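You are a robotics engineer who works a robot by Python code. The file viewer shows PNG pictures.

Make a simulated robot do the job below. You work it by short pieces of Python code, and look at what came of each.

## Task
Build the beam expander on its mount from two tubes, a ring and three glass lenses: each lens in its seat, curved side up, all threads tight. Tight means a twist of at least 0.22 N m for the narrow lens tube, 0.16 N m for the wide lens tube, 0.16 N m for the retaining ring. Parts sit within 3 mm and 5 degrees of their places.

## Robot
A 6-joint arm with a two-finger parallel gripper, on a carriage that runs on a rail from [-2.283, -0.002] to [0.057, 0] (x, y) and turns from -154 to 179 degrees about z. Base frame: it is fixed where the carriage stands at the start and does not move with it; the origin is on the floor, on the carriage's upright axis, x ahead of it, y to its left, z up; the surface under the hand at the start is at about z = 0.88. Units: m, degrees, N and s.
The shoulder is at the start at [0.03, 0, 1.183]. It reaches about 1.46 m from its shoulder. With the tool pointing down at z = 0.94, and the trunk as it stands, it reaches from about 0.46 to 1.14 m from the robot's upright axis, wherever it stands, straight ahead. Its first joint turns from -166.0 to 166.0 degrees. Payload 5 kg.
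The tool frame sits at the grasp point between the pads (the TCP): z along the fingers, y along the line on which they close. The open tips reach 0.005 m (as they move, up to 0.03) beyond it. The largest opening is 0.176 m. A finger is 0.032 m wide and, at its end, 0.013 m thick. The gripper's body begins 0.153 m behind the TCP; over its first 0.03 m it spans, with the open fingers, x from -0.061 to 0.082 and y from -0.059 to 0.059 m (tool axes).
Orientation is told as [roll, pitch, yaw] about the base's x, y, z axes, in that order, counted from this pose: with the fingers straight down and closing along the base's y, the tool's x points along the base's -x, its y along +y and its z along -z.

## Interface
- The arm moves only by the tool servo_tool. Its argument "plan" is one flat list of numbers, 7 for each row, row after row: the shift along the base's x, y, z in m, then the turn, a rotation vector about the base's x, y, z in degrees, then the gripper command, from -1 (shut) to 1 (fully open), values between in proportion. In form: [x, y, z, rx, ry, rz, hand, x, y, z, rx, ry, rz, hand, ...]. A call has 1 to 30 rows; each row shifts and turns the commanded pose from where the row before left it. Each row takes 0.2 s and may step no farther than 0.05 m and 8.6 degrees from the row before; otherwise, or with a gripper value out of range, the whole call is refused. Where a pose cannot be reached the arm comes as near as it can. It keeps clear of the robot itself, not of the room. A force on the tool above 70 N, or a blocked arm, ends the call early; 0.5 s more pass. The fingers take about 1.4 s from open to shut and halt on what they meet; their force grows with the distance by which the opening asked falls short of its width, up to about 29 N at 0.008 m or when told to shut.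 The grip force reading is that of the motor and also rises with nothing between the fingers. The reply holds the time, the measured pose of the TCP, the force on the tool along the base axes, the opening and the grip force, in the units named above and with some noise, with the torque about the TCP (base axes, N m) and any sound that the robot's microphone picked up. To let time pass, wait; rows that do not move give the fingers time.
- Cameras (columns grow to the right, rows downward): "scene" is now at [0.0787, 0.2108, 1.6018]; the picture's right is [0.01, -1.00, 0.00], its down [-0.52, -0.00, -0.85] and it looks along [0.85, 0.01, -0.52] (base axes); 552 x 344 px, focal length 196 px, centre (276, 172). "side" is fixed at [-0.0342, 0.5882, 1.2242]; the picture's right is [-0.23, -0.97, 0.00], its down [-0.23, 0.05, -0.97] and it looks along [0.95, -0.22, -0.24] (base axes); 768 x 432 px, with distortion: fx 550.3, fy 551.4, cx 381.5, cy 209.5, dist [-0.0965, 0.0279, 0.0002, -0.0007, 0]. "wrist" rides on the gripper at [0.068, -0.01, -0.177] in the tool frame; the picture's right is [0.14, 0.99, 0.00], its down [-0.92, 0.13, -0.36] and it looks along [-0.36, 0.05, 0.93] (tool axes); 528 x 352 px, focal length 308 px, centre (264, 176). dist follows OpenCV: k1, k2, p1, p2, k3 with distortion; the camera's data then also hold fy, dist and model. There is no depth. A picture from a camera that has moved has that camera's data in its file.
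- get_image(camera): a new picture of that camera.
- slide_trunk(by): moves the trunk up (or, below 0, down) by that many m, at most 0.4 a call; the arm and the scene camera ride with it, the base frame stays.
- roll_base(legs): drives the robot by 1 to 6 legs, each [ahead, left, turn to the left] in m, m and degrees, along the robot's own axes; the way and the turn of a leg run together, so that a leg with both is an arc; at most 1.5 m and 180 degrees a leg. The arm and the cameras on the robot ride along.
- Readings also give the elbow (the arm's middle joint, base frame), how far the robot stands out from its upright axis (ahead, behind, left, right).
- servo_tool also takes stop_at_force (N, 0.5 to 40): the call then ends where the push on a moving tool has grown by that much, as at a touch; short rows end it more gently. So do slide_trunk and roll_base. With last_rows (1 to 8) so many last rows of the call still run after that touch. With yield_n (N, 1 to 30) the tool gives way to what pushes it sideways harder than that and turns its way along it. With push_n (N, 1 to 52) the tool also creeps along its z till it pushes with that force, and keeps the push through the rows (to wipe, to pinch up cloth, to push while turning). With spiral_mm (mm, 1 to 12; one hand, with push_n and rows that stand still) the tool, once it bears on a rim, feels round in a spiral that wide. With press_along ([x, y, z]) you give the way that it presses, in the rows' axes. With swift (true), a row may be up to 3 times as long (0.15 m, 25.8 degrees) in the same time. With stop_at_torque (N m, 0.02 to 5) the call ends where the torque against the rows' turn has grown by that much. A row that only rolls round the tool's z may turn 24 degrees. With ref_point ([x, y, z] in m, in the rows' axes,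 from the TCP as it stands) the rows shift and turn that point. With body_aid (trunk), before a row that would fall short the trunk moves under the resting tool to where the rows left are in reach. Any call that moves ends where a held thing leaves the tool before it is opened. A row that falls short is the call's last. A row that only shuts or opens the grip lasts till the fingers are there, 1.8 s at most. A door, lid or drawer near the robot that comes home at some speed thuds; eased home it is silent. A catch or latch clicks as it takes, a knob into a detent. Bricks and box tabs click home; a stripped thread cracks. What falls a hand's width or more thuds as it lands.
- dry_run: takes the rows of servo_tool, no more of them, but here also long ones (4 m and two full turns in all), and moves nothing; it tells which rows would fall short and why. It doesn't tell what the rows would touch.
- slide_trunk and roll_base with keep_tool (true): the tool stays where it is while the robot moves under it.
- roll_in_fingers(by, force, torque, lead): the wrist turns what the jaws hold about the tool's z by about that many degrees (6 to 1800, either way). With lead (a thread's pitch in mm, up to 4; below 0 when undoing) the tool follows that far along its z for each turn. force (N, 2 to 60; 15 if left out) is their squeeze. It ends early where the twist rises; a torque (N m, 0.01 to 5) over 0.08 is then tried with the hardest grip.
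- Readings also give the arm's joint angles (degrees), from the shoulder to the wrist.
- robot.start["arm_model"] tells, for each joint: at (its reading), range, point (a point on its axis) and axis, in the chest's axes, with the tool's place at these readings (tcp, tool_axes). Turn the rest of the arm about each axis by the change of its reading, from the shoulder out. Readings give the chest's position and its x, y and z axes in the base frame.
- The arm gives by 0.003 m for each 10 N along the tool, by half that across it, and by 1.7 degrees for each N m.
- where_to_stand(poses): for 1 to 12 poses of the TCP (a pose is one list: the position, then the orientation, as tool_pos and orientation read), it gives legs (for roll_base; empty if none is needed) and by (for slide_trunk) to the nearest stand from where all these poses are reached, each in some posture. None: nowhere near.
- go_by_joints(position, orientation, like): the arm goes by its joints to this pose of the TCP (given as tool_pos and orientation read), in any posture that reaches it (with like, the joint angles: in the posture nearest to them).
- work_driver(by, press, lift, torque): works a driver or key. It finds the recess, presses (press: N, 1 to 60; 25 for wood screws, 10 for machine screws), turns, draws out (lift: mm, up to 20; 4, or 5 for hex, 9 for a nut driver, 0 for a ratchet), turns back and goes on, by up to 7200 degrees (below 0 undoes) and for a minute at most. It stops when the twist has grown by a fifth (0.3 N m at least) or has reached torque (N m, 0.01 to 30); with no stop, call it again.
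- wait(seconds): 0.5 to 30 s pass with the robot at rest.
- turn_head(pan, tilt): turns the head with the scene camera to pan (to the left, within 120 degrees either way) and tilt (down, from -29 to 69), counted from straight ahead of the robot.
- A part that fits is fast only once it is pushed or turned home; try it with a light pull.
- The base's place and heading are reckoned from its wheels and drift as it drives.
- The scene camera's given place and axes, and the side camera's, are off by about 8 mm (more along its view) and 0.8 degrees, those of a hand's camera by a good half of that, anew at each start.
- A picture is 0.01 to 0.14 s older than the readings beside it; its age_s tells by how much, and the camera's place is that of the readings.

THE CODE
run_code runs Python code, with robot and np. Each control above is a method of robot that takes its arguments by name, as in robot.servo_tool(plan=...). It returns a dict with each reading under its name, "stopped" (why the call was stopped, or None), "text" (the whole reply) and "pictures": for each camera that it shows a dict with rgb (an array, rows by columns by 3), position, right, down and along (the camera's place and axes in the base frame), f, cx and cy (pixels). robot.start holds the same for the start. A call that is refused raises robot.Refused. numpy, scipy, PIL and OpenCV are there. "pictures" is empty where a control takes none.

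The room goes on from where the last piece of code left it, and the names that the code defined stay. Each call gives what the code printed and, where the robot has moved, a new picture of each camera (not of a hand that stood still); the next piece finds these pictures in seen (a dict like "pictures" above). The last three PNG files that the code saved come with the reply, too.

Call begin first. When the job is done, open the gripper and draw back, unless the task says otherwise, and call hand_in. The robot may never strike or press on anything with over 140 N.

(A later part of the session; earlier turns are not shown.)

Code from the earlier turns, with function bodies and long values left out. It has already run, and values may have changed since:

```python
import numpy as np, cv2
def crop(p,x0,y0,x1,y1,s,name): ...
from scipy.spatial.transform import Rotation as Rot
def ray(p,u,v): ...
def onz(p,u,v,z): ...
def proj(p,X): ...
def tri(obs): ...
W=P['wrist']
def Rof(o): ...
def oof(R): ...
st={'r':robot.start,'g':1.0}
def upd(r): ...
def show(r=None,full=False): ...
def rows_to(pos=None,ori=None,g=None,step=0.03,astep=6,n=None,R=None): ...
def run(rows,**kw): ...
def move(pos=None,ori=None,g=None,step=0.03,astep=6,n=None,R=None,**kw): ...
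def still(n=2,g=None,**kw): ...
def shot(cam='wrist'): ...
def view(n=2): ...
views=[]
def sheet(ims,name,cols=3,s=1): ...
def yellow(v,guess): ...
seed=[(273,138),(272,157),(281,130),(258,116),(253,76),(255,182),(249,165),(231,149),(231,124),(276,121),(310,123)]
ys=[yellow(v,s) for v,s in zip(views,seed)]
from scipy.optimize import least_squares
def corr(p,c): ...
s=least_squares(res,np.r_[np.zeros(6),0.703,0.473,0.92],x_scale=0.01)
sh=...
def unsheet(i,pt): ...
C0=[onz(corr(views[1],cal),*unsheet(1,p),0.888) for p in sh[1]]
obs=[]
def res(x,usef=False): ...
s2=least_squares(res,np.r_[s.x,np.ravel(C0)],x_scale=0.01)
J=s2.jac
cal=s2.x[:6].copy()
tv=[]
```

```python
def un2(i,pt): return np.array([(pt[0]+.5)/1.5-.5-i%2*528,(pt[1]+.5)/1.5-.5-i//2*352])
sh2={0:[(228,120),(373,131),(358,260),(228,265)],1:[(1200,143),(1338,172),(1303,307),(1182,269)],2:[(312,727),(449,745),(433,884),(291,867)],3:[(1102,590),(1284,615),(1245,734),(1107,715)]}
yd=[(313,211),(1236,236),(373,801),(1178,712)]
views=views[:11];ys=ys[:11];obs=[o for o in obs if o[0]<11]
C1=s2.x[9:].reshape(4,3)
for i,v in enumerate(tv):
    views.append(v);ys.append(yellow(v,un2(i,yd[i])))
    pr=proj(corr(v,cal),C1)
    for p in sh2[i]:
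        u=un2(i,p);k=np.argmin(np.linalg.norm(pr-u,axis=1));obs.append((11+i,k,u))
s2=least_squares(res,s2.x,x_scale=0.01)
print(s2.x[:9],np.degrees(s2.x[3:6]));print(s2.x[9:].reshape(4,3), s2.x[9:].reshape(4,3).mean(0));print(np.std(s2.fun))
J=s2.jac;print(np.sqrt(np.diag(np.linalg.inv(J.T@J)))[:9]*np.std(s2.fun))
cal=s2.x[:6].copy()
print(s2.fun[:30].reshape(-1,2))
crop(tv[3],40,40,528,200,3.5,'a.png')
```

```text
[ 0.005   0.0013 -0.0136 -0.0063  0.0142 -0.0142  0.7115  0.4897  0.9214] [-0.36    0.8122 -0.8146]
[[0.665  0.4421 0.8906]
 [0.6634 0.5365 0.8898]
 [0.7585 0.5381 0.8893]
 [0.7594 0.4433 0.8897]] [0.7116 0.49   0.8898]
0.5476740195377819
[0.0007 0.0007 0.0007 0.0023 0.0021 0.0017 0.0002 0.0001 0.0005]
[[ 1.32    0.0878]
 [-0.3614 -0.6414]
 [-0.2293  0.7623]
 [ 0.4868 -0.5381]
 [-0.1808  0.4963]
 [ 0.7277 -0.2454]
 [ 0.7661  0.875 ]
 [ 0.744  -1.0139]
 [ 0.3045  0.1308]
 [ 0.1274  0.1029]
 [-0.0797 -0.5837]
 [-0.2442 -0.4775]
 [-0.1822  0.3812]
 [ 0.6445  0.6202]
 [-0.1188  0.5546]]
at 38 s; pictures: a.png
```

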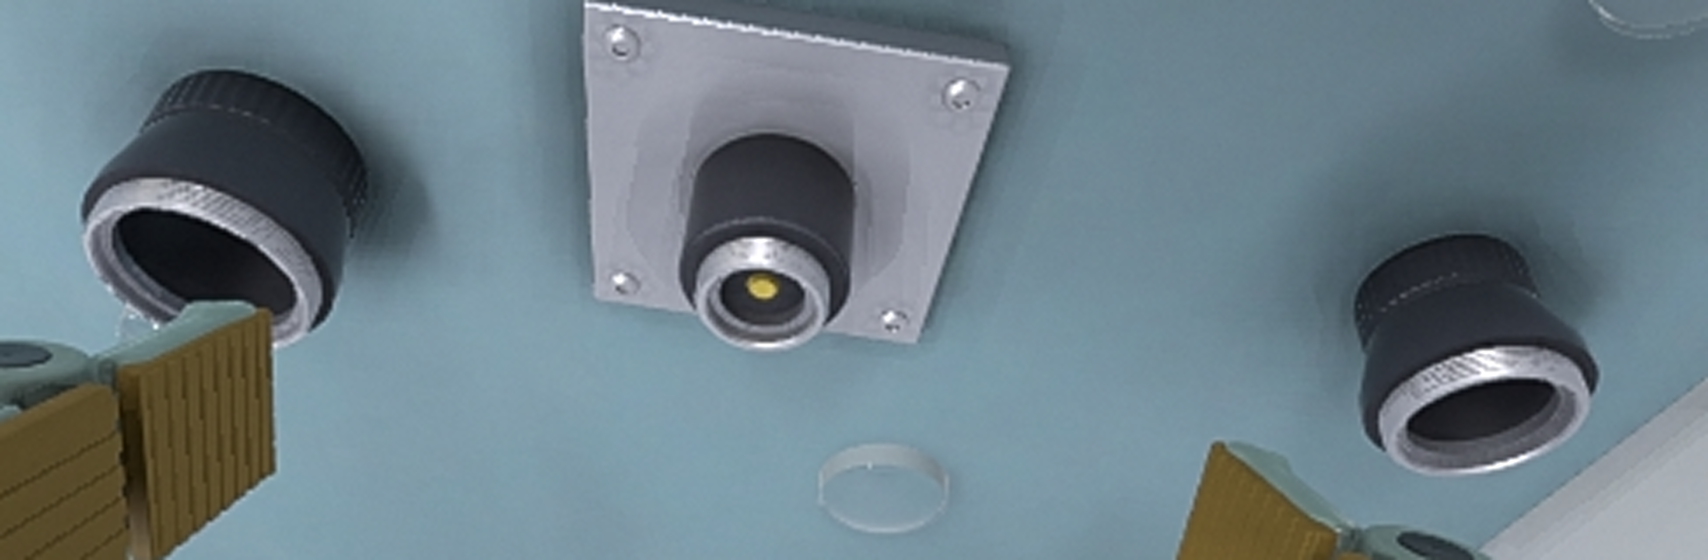

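```python
def resf(x):
    c=np.r_[x[:6],x[21]];X=x[6:9];Cn=x[9:21].reshape(4,3)
    cv=[corr(v,c) for v in views]
    return np.concatenate([proj(v,X)[0]-y for v,y in zip(cv,ys)]+[proj(cv[i],Cn[k])[0]-u for i,k,u in obs])
s3=least_squares(resf,np.r_[s2.x,0],x_scale=0.01);print(s3.x,np.std(s3.fun))
J=s3.jac;print(np.sqrt(np.diag(np.linalg.inv(J.T@J)))*np.std(s3.fun))
def rect(v,c,half=0.035,pp=0.0002,grid=True,cc=True):
    q=corr(v,cal) if cc else v
    n=int(round(2*half/pp));a=(np.arange(n)-(n-1)/2)*pp
    Y,X=np.meshgrid(c[1]-a,c[0]-a)  # up=+x, left=+y
    uv=proj(q,np.stack([X.ravel(),Y.ravel(),np.full(X.size,c[2])],1)).astype(np.float32)
    o=cv2.remap(v['rgb'],uv[:,0].reshape(n,n),uv[:,1].reshape(n,n),cv2.INTER_CUBIC)
    if grid:
        m=n//2
        for k in np.arange(-half,half,0.005):
            j=int(round((n-1)/2+k/pp));o[m-2:m+3,j]=[255,0,0];o[j,m-2:m+3]=[255,0,0]
    return o
def stretch(o):
    o=o.astype(float);m=np.median(o,axis=(0,1));return np.clip((o-m)*3+110,0,255).astype(np.uint8)
for n,uv in dict(A=(437,70),B=(297,232),S=(118,184)).items(): print(n,onz(corr(views[0],cal),*uv,0.886))
for n,uv in dict(wide=(148,137),narrow=(435,167)).items(): print(n,onz(corr(views[0],cal),*uv,0.93))
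print(onz(corr(views[0],cal),304,39,0.895))
```

```text
[ 0.005   0.0014 -0.0149 -0.0059  0.0142 -0.0144  0.7115  0.4897  0.9214
  0.665   0.4421  0.8905  0.6633  0.5365  0.8896  0.7585  0.5381  0.8892
  0.7595  0.4433  0.8896  0.0041] 0.55135948394396
[0.0007 0.0008 0.0031 0.0026 0.0022 0.0018 0.0002 0.0002 0.0005 0.0002
 0.0002 0.0006 0.0002 0.0003 0.0006 0.0003 0.0003 0.0006 0.0003 0.0002
 0.0006 0.0102]
A [0.6143 0.6602 0.886 ]
B [0.8461 0.5452 0.886 ]
S [0.8107 0.3037 0.886 ]
wide [0.7286 0.3552 0.93  ]
narrow [0.7142 0.6711 0.93  ]
[0.6069 0.5044 0.895 ]
at 38 s; pictures: none, as the robot has not moved
```

```python
print(tri([(corr(tv[0],cal),*un2(0,(633,27))),(corr(tv[2],cal),*un2(2,(760,660)))]))
pv={}
move([0.75,0.40,1.0],[0,0,0])
for name,pos,ori in [('S0',[0.815,0.304,0.96],[0,0,0]),('W0',[0.735,0.355,0.965],[0,0,0]),('B0',[0.85,0.545,0.96],[0,0,0]),('B1',[0.85,0.545,0.96],[0,-40,0]),('W1',[0.73,0.355,0.975],[0,-40,0]),('S1',[0.815,0.27,0.96],[0,-40,0])]:
    move(pos,ori,astep=7);pv[name]=view();show()
sheet([v['rgb'] for v in pv.values()],'a.png',3,1.2)
```

```text
(array([0.5567, 0.7703, 0.8778]), [array([ 0.9, -0.3]), array([-1. ,  0.5])])
t 41.9 pos [0.8157, 0.3058, 0.9569] ori [-0.3, -0.1, -0.1] F [-0.3, 0.1, -0.3] T [-0.01, 0.01, -0.01] gap 0.1764 gf 0.1 stop None
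t 43.5 pos [0.7354, 0.3521, 0.966] ori [0.1, -0.1, 0.3] F [-0.6, 1.0, -0.1] T [-0.02, 0.0, -0.03] gap 0.1764 gf 0.1 stop None
t 46.0 pos [0.8484, 0.5449, 0.9578] ori [0.0, -0.1, -0.2] F [0.4, -0.4, -0.1] T [-0.02, 0.0, 0.02] gap 0.1764 gf 0.1 stop None
t 48.4 pos [0.8494, 0.5454, 0.9619] ori [0.1, -39.8, 0.0] F [0.5, -0.7, 0.1] T [0.01, 0.03, -0.01] gap 0.1764 gf 0.1 stop None
t 51.1 pos [0.7286, 0.3565, 0.9747] ori [0.1, -40.2, -0.1] F [0.3, -0.2, -0.7] T [0.01, -0.01, 0.01] gap 0.1764 gf 0.1 stop None
t 53.0 pos [0.8184, 0.2685, 0.9592] ori [0.0, -39.9, 0.1] F [-0.3, 0.7, -0.1] T [0.0, 0.03, 0.02] gap 0.1764 gf 0.1 stop None
at 53 s; pictures: scene, wrist, side, a.png
```

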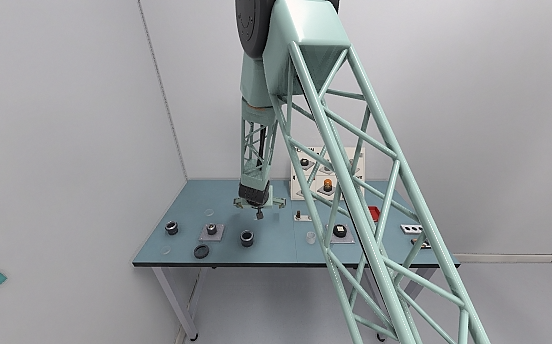

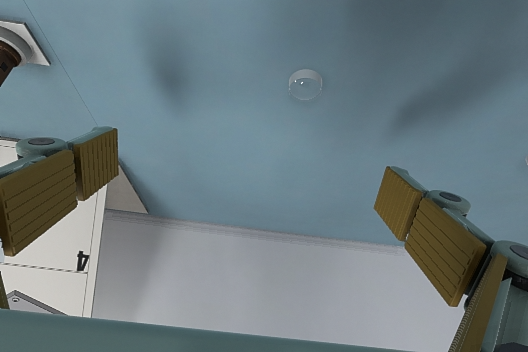

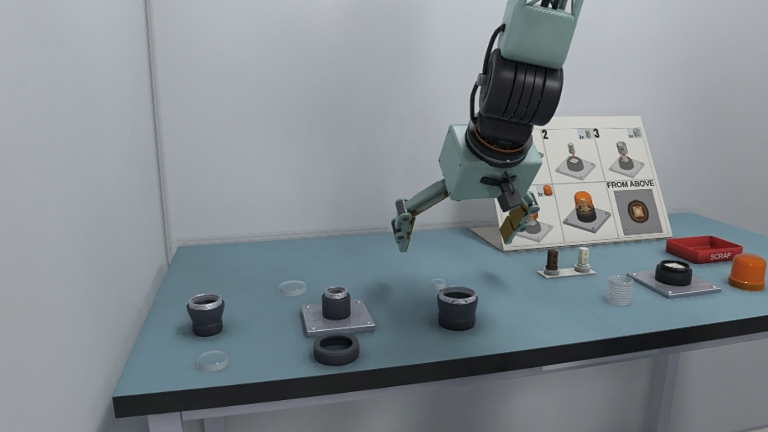

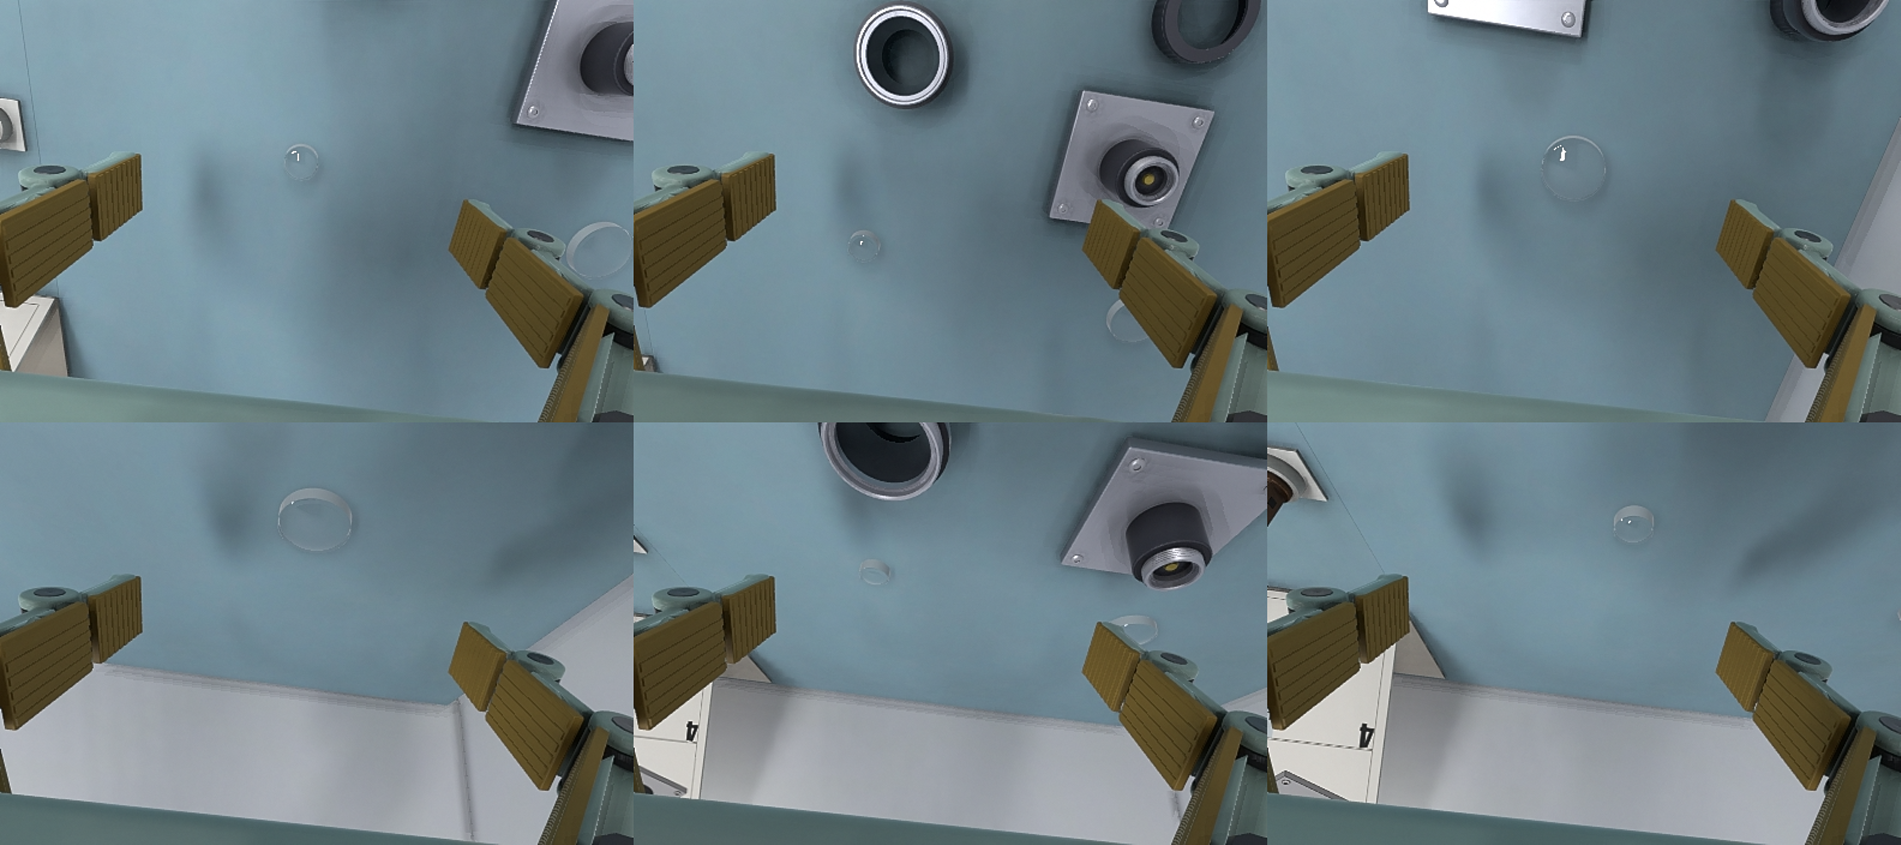

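```python
print(st['r']['text'])
LOG=[]
def upd(r):
    st['r']=r;LOG.append(r['text'])
    for l in r['text'].split('\n'):
        if 'sound' in l.lower() or 'heard' in l.lower(): print('>>',l)
    return r
# fingertip corners in the tool frame
v=pv['S0'];q=corr(v,cal);R=Rof(v['ori'])
for uv,y in [((118,128),-0.0882),((118,174),-0.0882),((387,166),0.0882),((374,208),0.0882)]:
    o=R.T@(q['position']-v['tool_pos']);d=R.T@ray(q,*uv);print(o+d*(y-o[1])/d[1])
print('cam in tool',o)
print('wide now',onz(corr(pv['W0'],cal),(902)/1.2-528,54/1.2,0.93))
print(proj(corr(pv['S0'],cal),[0.7286,0.3552,0.93]))
print('old top z',tri([(corr(views[0],cal),148,137),(corr(tv[1],cal),*un2(1,(1063,211))),(corr(views[4],cal),254,199)]))
```

```text
time_s: 53.0
tool_pos: [0.8184, 0.2685, 0.9592]
orientation: [0.0, -39.9, 0.1]
force: [-0.3, 0.7, -0.1]
mean force: [-0.23, -0.09, 0.57]
ft_torque: [0.0, 0.03, 0.02]
finger_gap: 0.1764
grasp_force: 0.1
joint angles: [-25.1, 40.1, 0.0, 122.8, -140.2, 25.3, 162.9]
elbow: [0.4398, 0.1884, 1.6531]
joints allow a turn about the tool's z of: [10.0, -330.0]
trunk travel left (down, up): [-0.15, 0.2]
robot x, y, heading: [0.0034, 0.0009, -0.2]
stands out: [0.833, 2.513, 0.389, 0.247]
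chest position: [0.0004, 0.0011, 1.1829]
chest axes: [[1.0, 0.0, 0.0], [0.0, 1.0, 0.0], [0.0, 0.0, 1.0]]
head pan, tilt: [0.5, 31.5]
[ 0.0156 -0.0882  0.0017]
[-0.0153 -0.0882  0.0005]
[0.0165 0.0882 0.0036]
[-0.0151  0.0882  0.0028]
cam in tool [ 0.0724 -0.0058 -0.1905]
wide now [0.6603 0.3206 0.93  ]
[[348.8288  43.966 ]]
old top z (array([0.7329, 0.35  , 0.9148]), [array([-0.1, -0.4]), array([-0. ,  0.4]), array([-0., -0.])])
at 53 s; pictures: none, as the robot has not moved
```

```python
move([0.80,0.32,1.0],[0,-40,0])
move([0.76,0.36,1.0],[0,0,0],astep=5);print(st['r']['joint angles'])
for name,pos,ori,g in [('W2',[0.68,0.32,0.975],[0,0,0],1),('R0',[0.625,0.504,0.975],[0,0,0],1),('A0',[0.63,0.63,0.975],[0,0,0],0.4),('N0',[0.73,0.645,0.985],[0,0,0],0.4)]:
    move(pos,ori,g=g,astep=7);pv[name]=view();show()
sheet([pv[k]['rgb'] for k in ['W2','R0','A0','N0']],'a.png',2,1.5)
```

```text
[-26.3, 40.9, 0.0, 95.7, -0.3, 43.3, 26.4]
t 58.4 pos [0.6808, 0.3203, 0.9721] ori [-0.1, -0.2, 0.0] F [-0.7, -0.4, -0.3] T [0.0, 0.01, 0.0] gap 0.1761 gf 0.1 stop None
t 60.8 pos [0.6239, 0.5036, 0.9744] ori [0.1, 0.3, 0.0] F [-0.5, 0.3, -0.4] T [0.04, 0.02, -0.03] gap 0.1761 gf 0.1 stop None
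t 62.8 pos [0.6303, 0.6321, 0.9754] ori [0.0, 0.1, -0.2] F [0.2, -0.9, 0.0] T [0.04, 0.01, -0.02] gap 0.1232 gf 0.1 stop None
t 64.5 pos [0.7298, 0.6426, 0.9866] ori [0.0, 0.0, -0.3] F [-0.9, 0.0, 0.3] T [0.02, 0.02, 0.0] gap 0.1232 gf 0.1 stop None
at 65 s; pictures: scene, wrist, side, a.png
```

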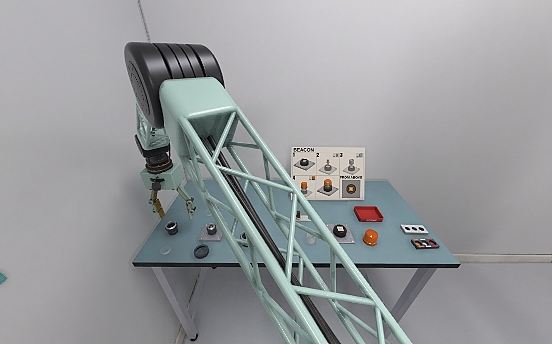

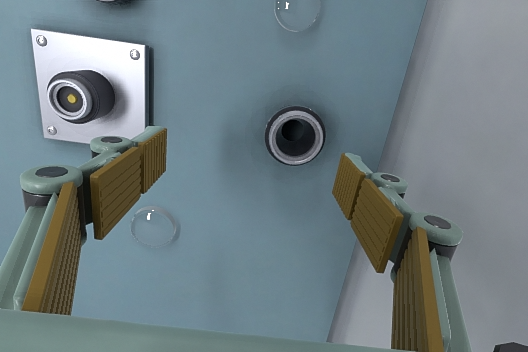

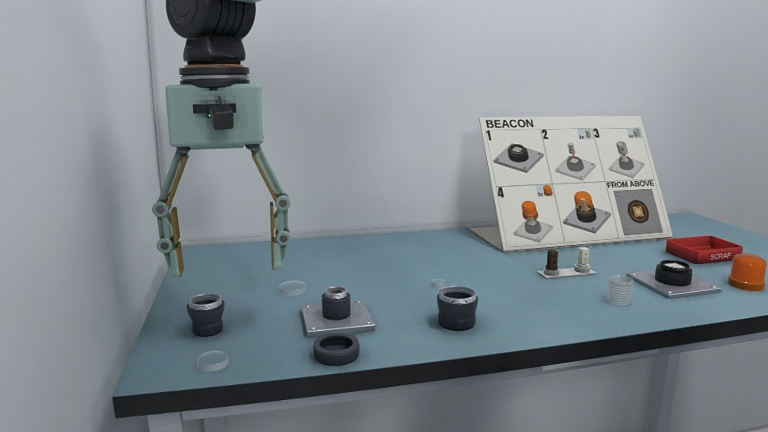

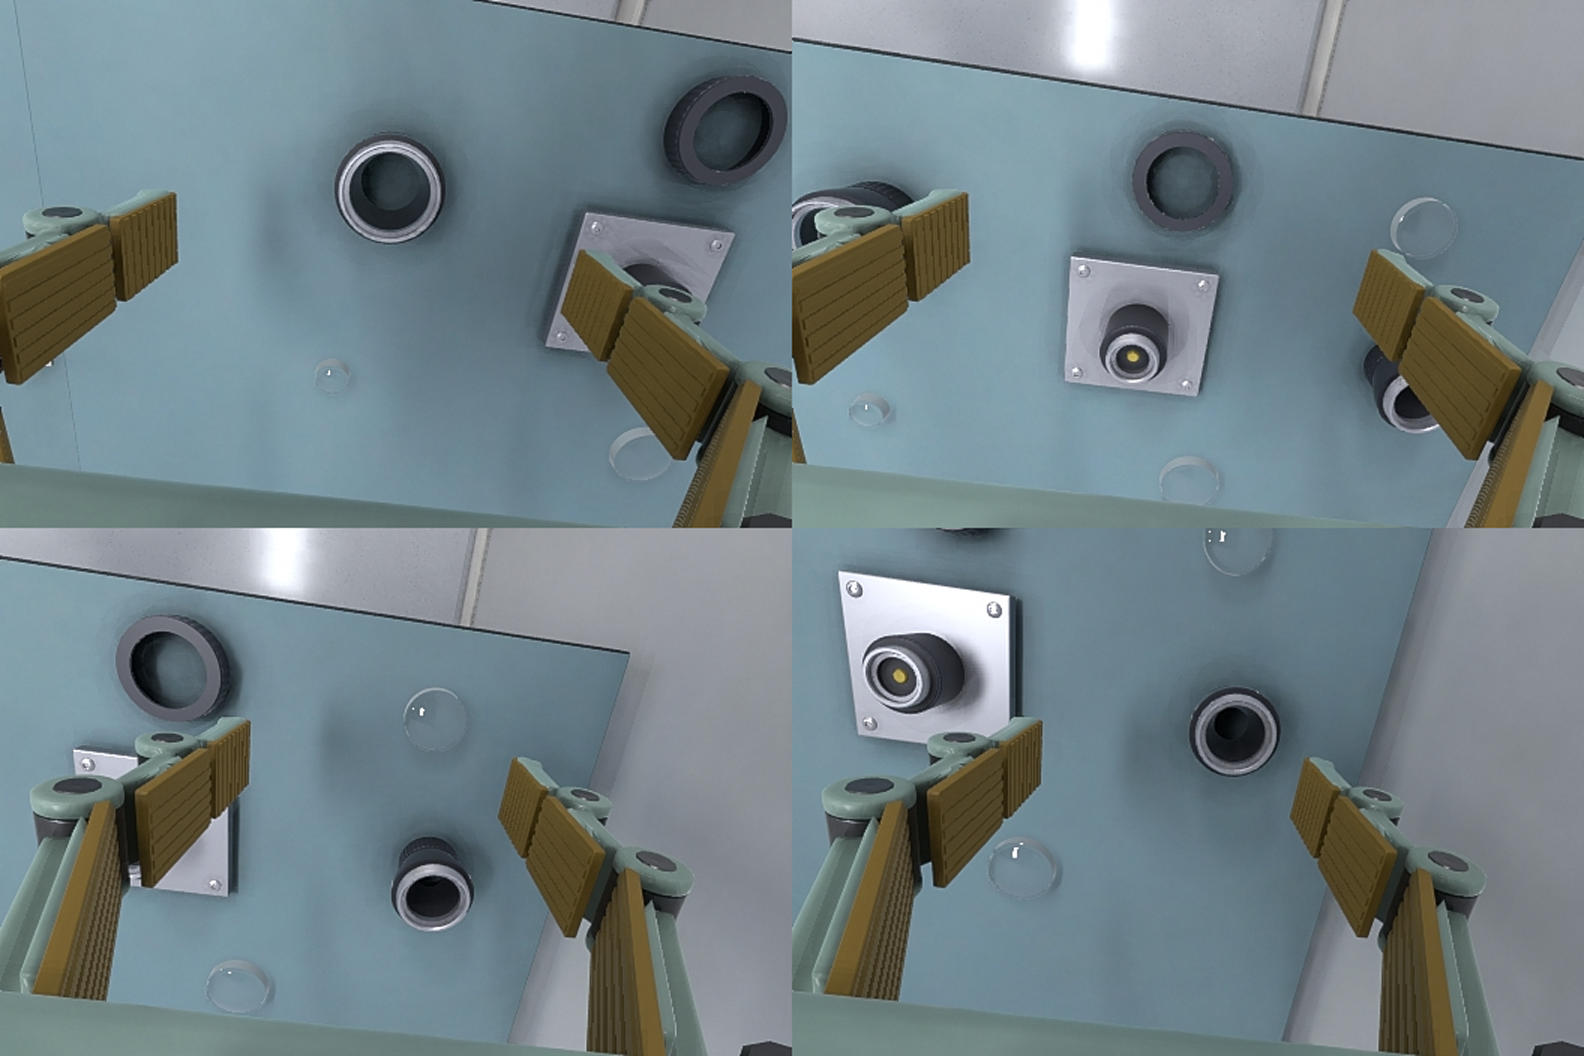

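```python
ims=[stretch(rect(pv['S0'],[0.8107,0.3037,0.886])),stretch(rect(pv['B0'],[0.8461,0.5452,0.886])),stretch(rect(pv['A0'],[0.6143,0.6602,0.886])),rect(pv['R0'],[0.6069,0.5044,0.897]),
rect(pv['W2'],[0.6603,0.3206,0.925]),rect(pv['N0'],[0.7142,0.6711,0.925]),rect(views[3],[0.7115,0.4898,0.928]),stretch(rect(pv['S1'],[0.8107,0.3037,0.886]))]
sheet(ims,'a.png',4,1.3)
def zoom(v,X,h=40,s=5,st_=False):
    u=proj(corr(v,cal) if v['rgb'].shape[1]==528 else v,X)[0]
    o=cv2.getRectSubPix(v['rgb'],(2*h,2*h),(float(u[0]),float(u[1])))
    o=cv2.resize(o,None,fx=s,fy=s,interpolation=cv2.INTER_CUBIC)
    return stretch(o) if st_ else o
sheet([zoom(pv['S1'],[0.8107,0.3037,0.886],st_=1)[::-1,::-1],zoom(pv['W1'],[0.8107,0.3037,0.886],st_=1)[::-1,::-1],zoom(pv['B1'],[0.8461,0.5452,0.886],st_=1)[::-1,::-1],zoom(tv[3],[0.8461,0.5452,0.886],st_=1)[::-1,::-1],
zoom(pv['S0'],[0.8461,0.5452,0.886],st_=1)[::-1,::-1],zoom(tv[0],[0.6143,0.6602,0.886],st_=1),zoom(pv['R0'],[0.6143,0.6602,0.886],st_=1),zoom(tv[3],[0.6143,0.6602,0.886],st_=1)],'b.png',4)
```

```text
Traceback (most recent call last):
  File "code14", line 2, in <module>
    ims=[stretch(rect(pv['S0'],[0.8107,0.3037,0.886])),stretch(rect(pv['B0'],[0.8461,0.5452,0.886])),stretch(rect(pv['A0'],[0.6143,0.6602,0.886])),rect(pv['R0'],[0.6069,0.5044,0.897]),
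                 ~~~~^^^^^^^^^^^^^^^^^^^^^^^^^^^^^^^^
  File "code10", line 17, in rect
    j=int(round((n-1)/2+k/pp));o[m-2:m+3,j]=[255,0,0];o[j,m-2:m+3]=[255,0,0]
                               ~^^^^^^^^^^^
IndexError: index 350 is out of bounds for axis 1 with size 350
at 65 s; pictures: none, as the robot has not moved
```

```python
def rect(v,c,half=0.035,pp=0.0002,grid=True,cc=True,st_=False):
    q=corr(v,cal) if cc else v
    n=int(round(2*half/pp))+1;a=(np.arange(n)-(n-1)/2)*pp
    Y,X=np.meshgrid(c[1]-a,c[0]-a)  # up=+x, left=+y
    uv=proj(q,np.stack([X.ravel(),Y.ravel(),np.full(X.size,c[2])],1)).astype(np.float32)
    o=cv2.remap(v['rgb'],uv[:,0].reshape(n,n),uv[:,1].reshape(n,n),cv2.INTER_CUBIC)
    if st_:o=stretch(o)
    if grid:
        m=n//2
        for k in range(-20,21):
            j=m+int(round(k*0.005/pp))
            if 0<=j<n:o[m-2:m+3,j]=[255,0,0];o[j,m-2:m+3]=[255,0,0]
    return o
ims=[rect(pv['S0'],[0.8107,0.3037,0.886],st_=1),rect(pv['B0'],[0.8461,0.5452,0.886],st_=1),rect(pv['A0'],[0.6143,0.6602,0.886],st_=1),rect(pv['R0'],[0.6069,0.5044,0.897]),
rect(pv['W2'],[0.6603,0.3206,0.925]),rect(pv['N0'],[0.7142,0.6711,0.925]),rect(views[3],[0.7115,0.4898,0.928]),rect(pv['S1'],[0.8107,0.3037,0.886],st_=1)]
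sheet(ims,'a.png',4,1.3)
def zoom(v,X,h=40,s=5,st_=False):
    u=proj(corr(v,cal) if v['rgb'].shape[1]==528 else v,X)[0]
    o=cv2.getRectSubPix(v['rgb'],(2*h,2*h),(float(u[0]),float(u[1])))
    o=cv2.resize(o,None,fx=s,fy=s,interpolation=cv2.INTER_CUBIC)
    return stretch(o) if st_ else o
sheet([zoom(pv['S1'],[0.8107,0.3037,0.886],st_=1)[::-1,::-1],zoom(pv['W1'],[0.8107,0.3037,0.886],st_=1)[::-1,::-1],zoom(pv['B1'],[0.8461,0.5452,0.886],st_=1)[::-1,::-1],zoom(tv[3],[0.8461,0.5452,0.886],st_=1)[::-1,::-1],
zoom(pv['S0'],[0.8461,0.5452,0.886],st_=1)[::-1,::-1],zoom(tv[0],[0.6143,0.6602,0.886],st_=1),zoom(pv['R0'],[0.6143,0.6602,0.886],st_=1),zoom(tv[3],[0.6143,0.6602,0.886],st_=1)],'b.png',4)
```

```text
at 65 s; pictures: a.png, b.png
```

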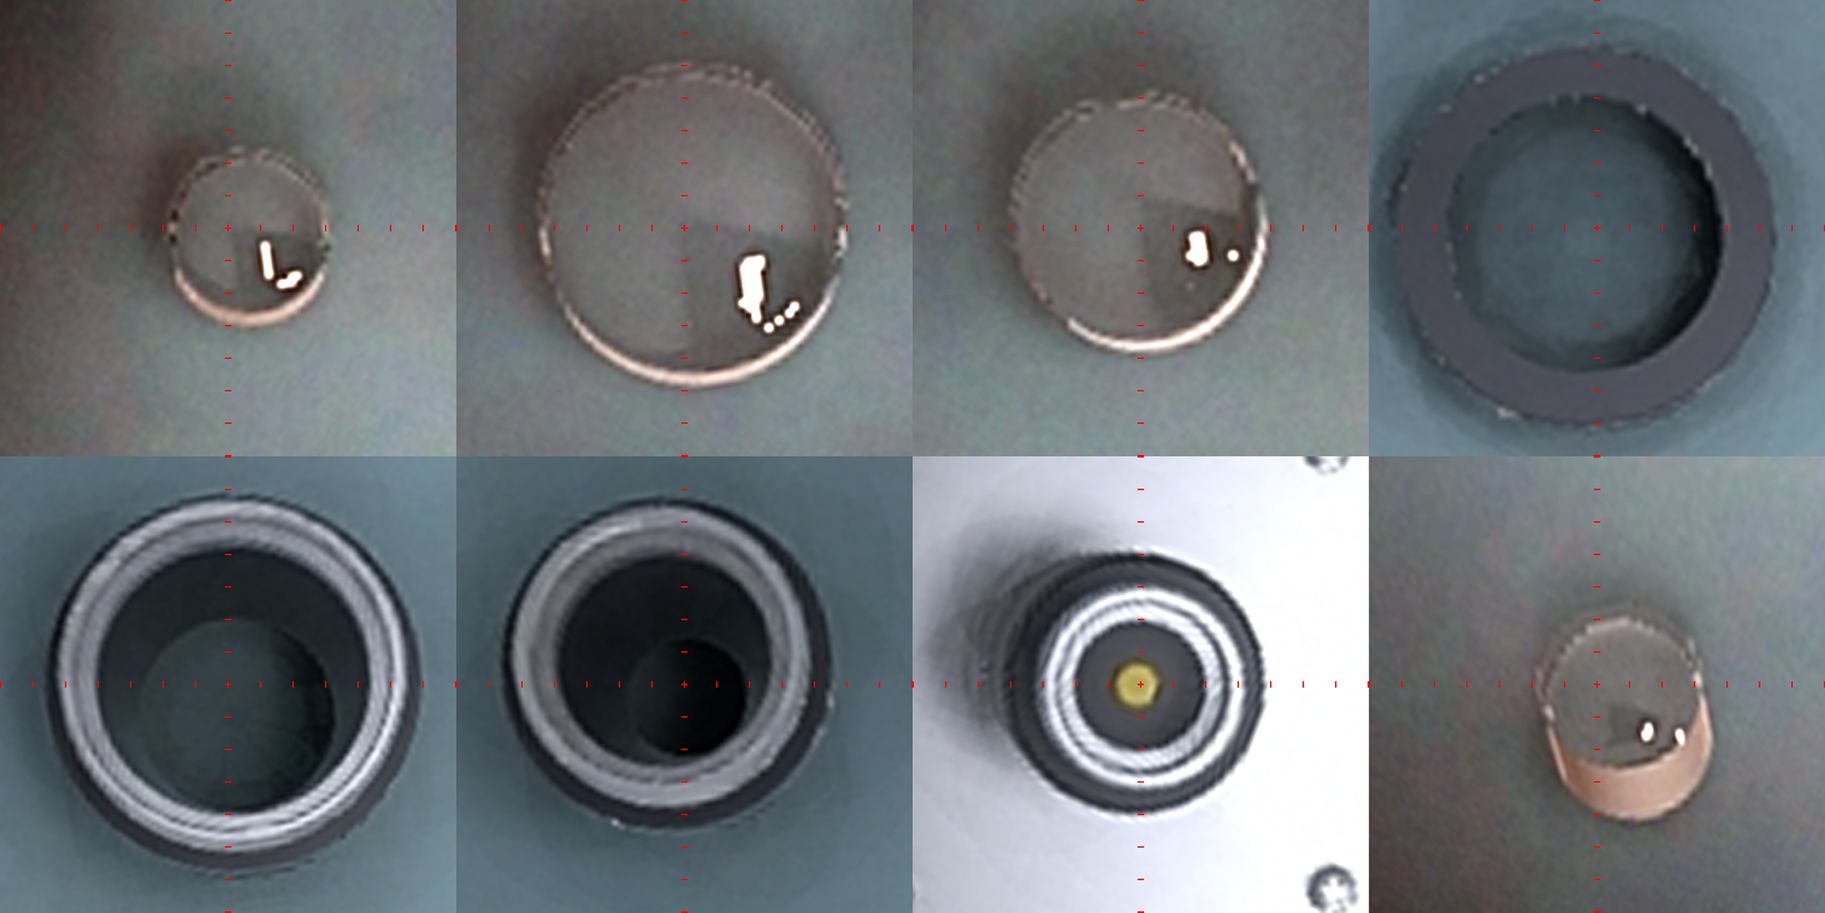

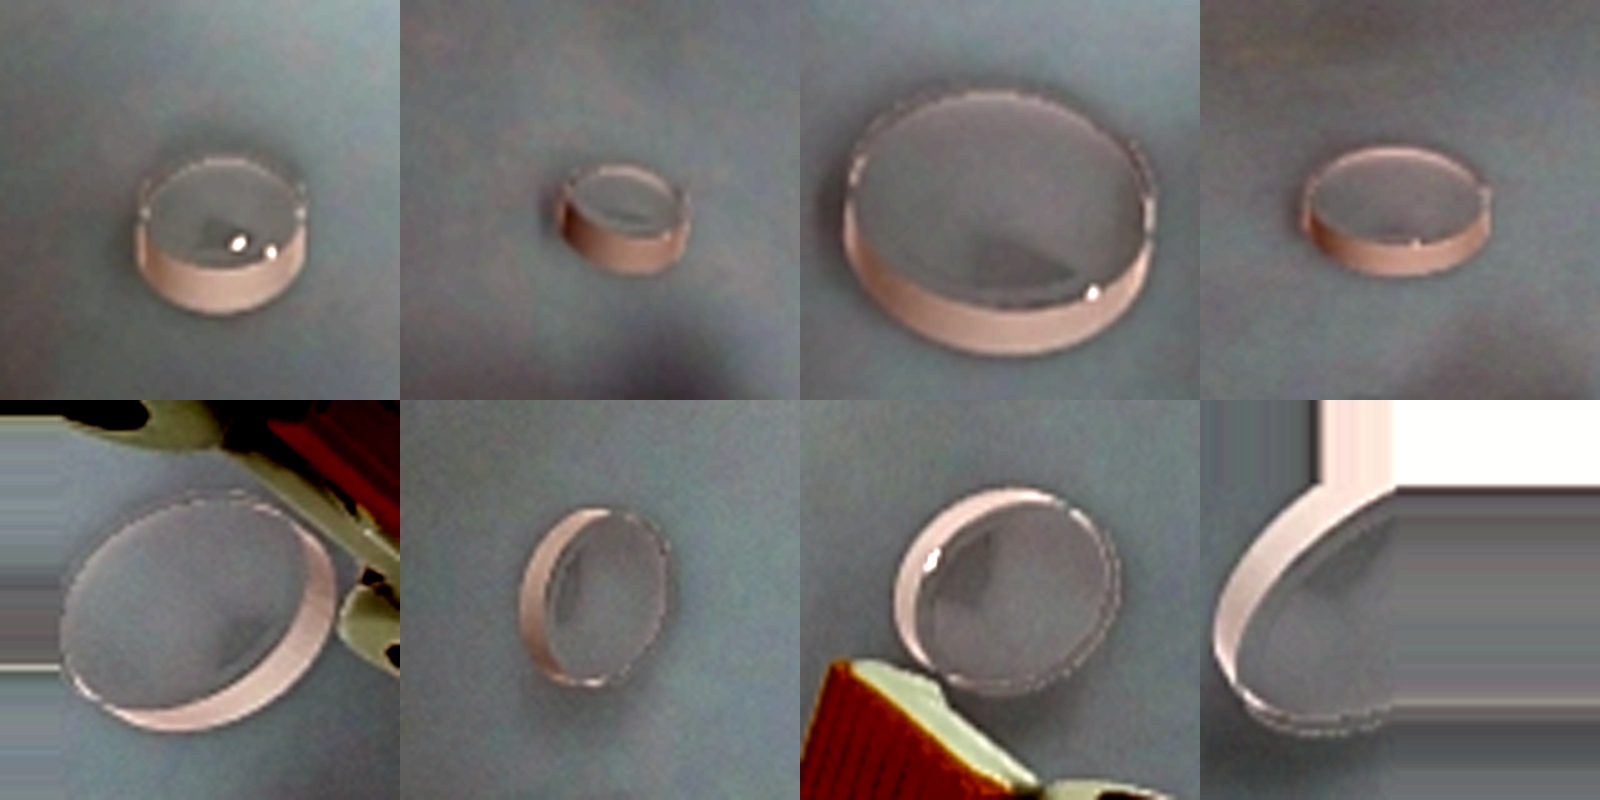

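```python
def circ(c,r,n=90,a0=0,a1=2*np.pi):
    a=np.linspace(a0,a1,n,endpoint=False);return np.stack([c[0]+r*np.cos(a),c[1]+r*np.sin(a),np.full(n,c[2])],1)
def over(v,circles,X,h=40,s=6,st_=False,flip=False):
    q=corr(v,cal) if v['rgb'].shape[1]==528 else v
    u=np.round(proj(q,X)[0])
    o=cv2.getRectSubPix(v['rgb'],(2*h+1,2*h+1),(float(u[0]),float(u[1])))
    o=cv2.resize(o,None,fx=s,fy=s,interpolation=cv2.INTER_CUBIC)
    if st_:o=stretch(o)
    cols=[(255,0,0),(0,255,0),(255,255,0),(0,255,255),(255,0,255),(255,128,0)]
    for k,(c,r) in enumerate(circles):
        for p in (proj(q,circ(c,r,40))-u+h+.5)*s-.5:
            cv2.circle(o,(int(round(p[0])),int(round(p[1]))),1,cols[k%6],-1)
    return np.ascontiguousarray(o[::-1,::-1]) if flip else o
M=np.array([0.7115,0.4898])
cs=[([*M,0.9295],0.0145),([*M,0.9215],0.0195),([*M,0.889],0.0195),([*M,0.925],0.010)]
sheet([over(v,cs,[*M,0.92],45,6,flip=True) for v in [tv[3],pv['W1'],pv['N0'],pv['W0'],pv['R0'],views[3]]],'a.png',3)
sheet([over(v,[],[*M,0.92],45,6,flip=True) for v in [tv[3],pv['W1'],pv['N0'],pv['W0'],pv['R0'],views[3]]],'b.png',3)
```

```text
at 65 s; pictures: a.png, b.png
```

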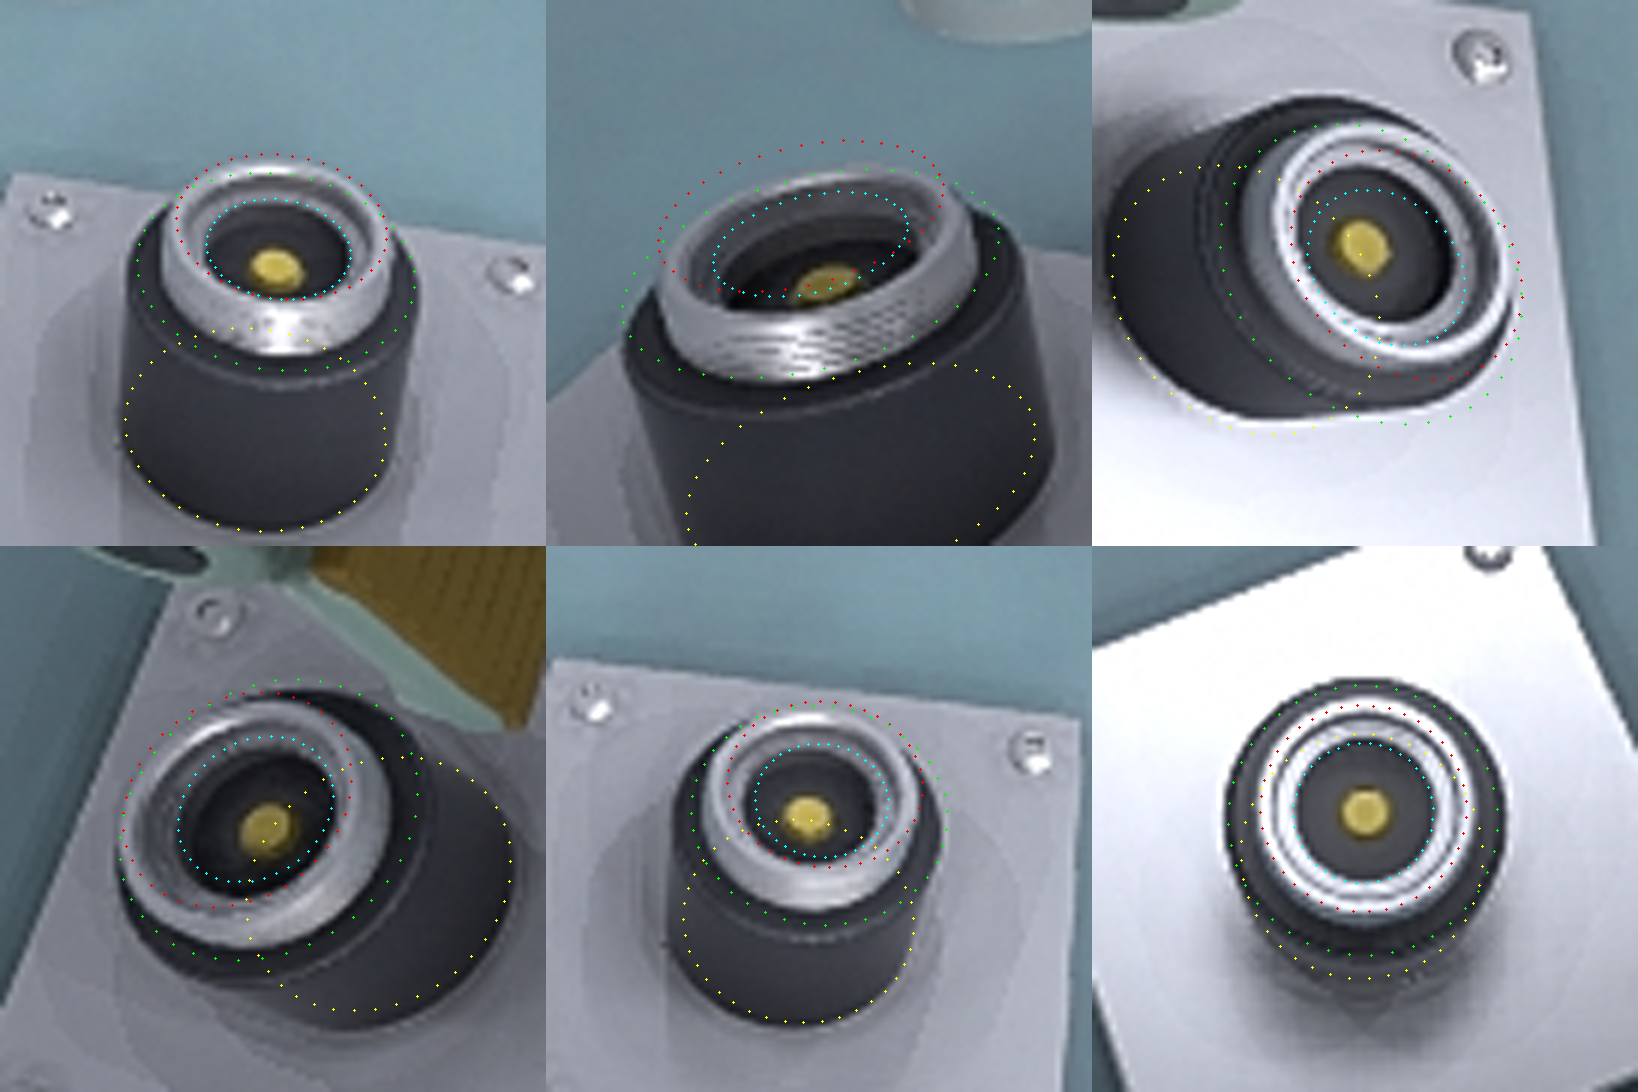

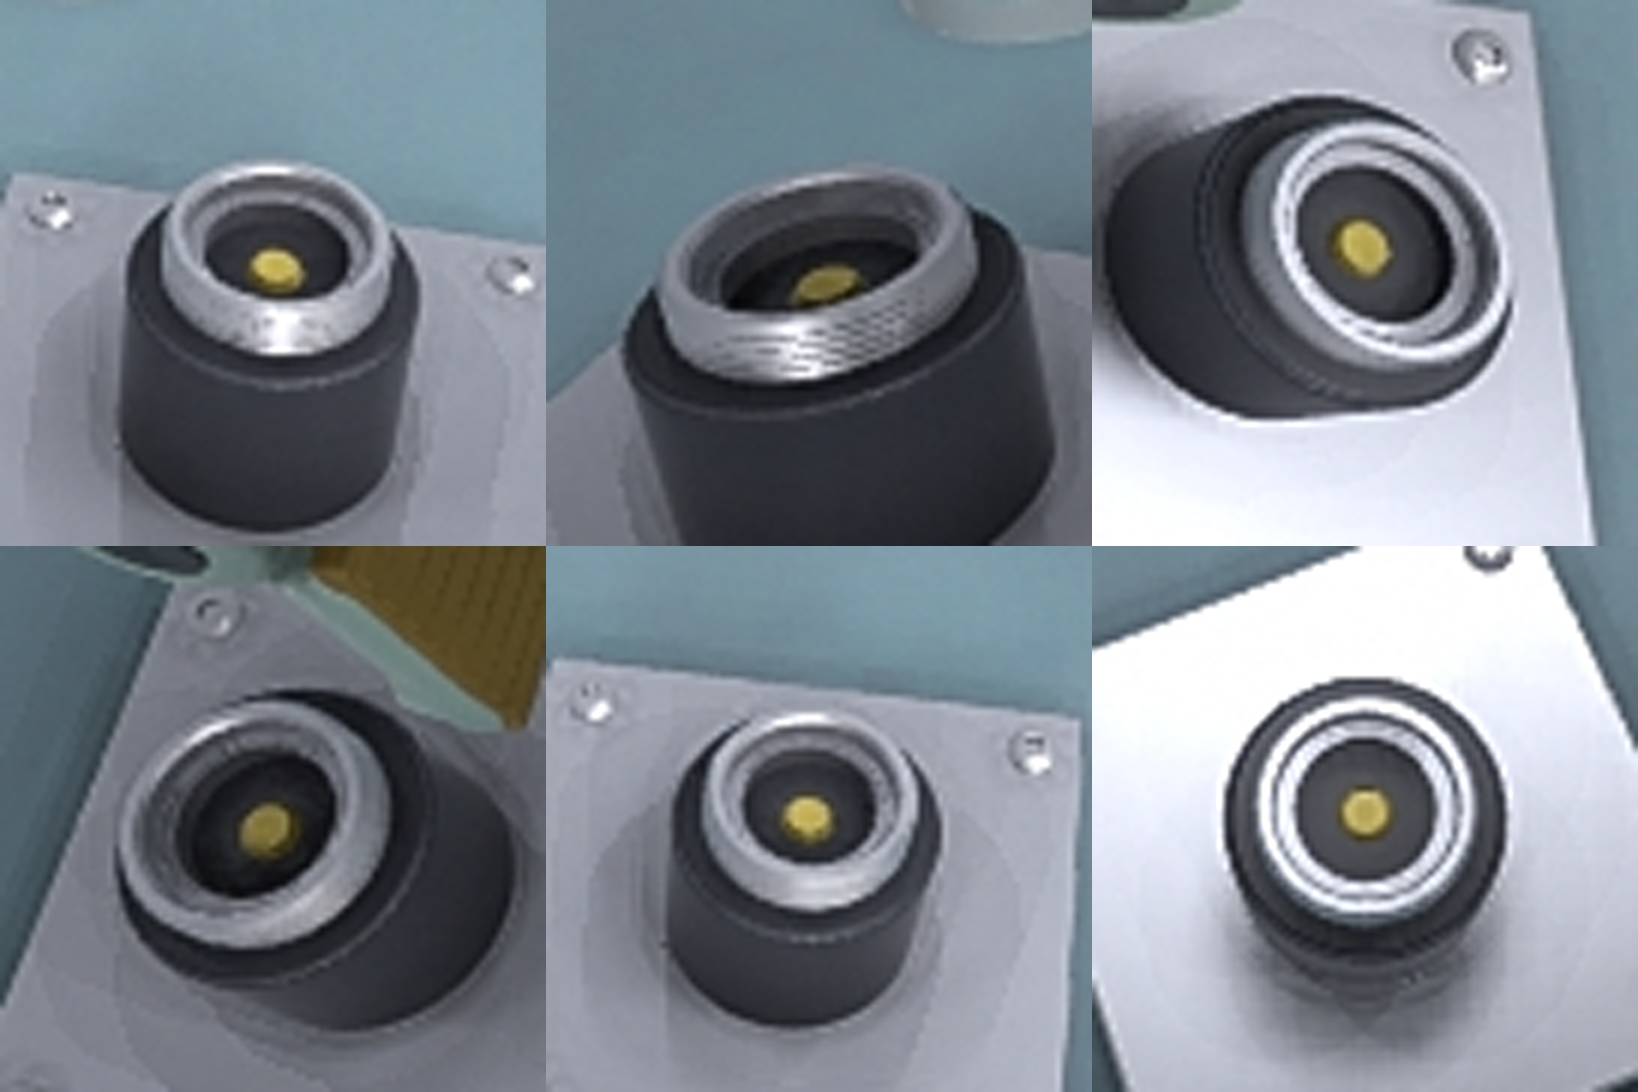

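```python
X0=s2.x[6:9].copy()
ext=['W0','W1','R0','N0']
for k in ext:
    q=corr(pv[k],cal);y=yellow(pv[k],proj(q,X0)[0]);print(k,y,proj(q,X0)[0]-y)
print(yellow(dict(rgb=W['rgb']),(357,196)),proj(corr(W,cal),X0))
ks=['S0','W0','B0','W1','W2','R0','A0','N0']
ims=[]
for k in ks:
    ims.append(rect(pv[k],[*M,0.8898],half=0.06,pp=0.0003))
    n=ims[-1].shape[0]//2
    for c in s2.x[9:].reshape(4,3):
        cv2.drawMarker(ims[-1],(int(round(n-(c[1]-M[1])/0.0003)),int(round(n-(c[0]-M[0])/0.0003))),(0,255,0),cv2.MARKER_CROSS,14,1)
sheet(ims,'a.png',4,1.15)
```

```text
W0 [428.7165 149.2443] [-0.2708  2.2743]
W1 [447.6847 120.1094] [1.2947 3.028 ]
R0 [226.8399 237.132 ] [-1.9764  0.8809]
N0 [71.5808 98.3293] [-1.55   -3.8153]
[357.1714 195.5168] [[356.0438 197.0535]]
at 65 s; pictures: a.png
```

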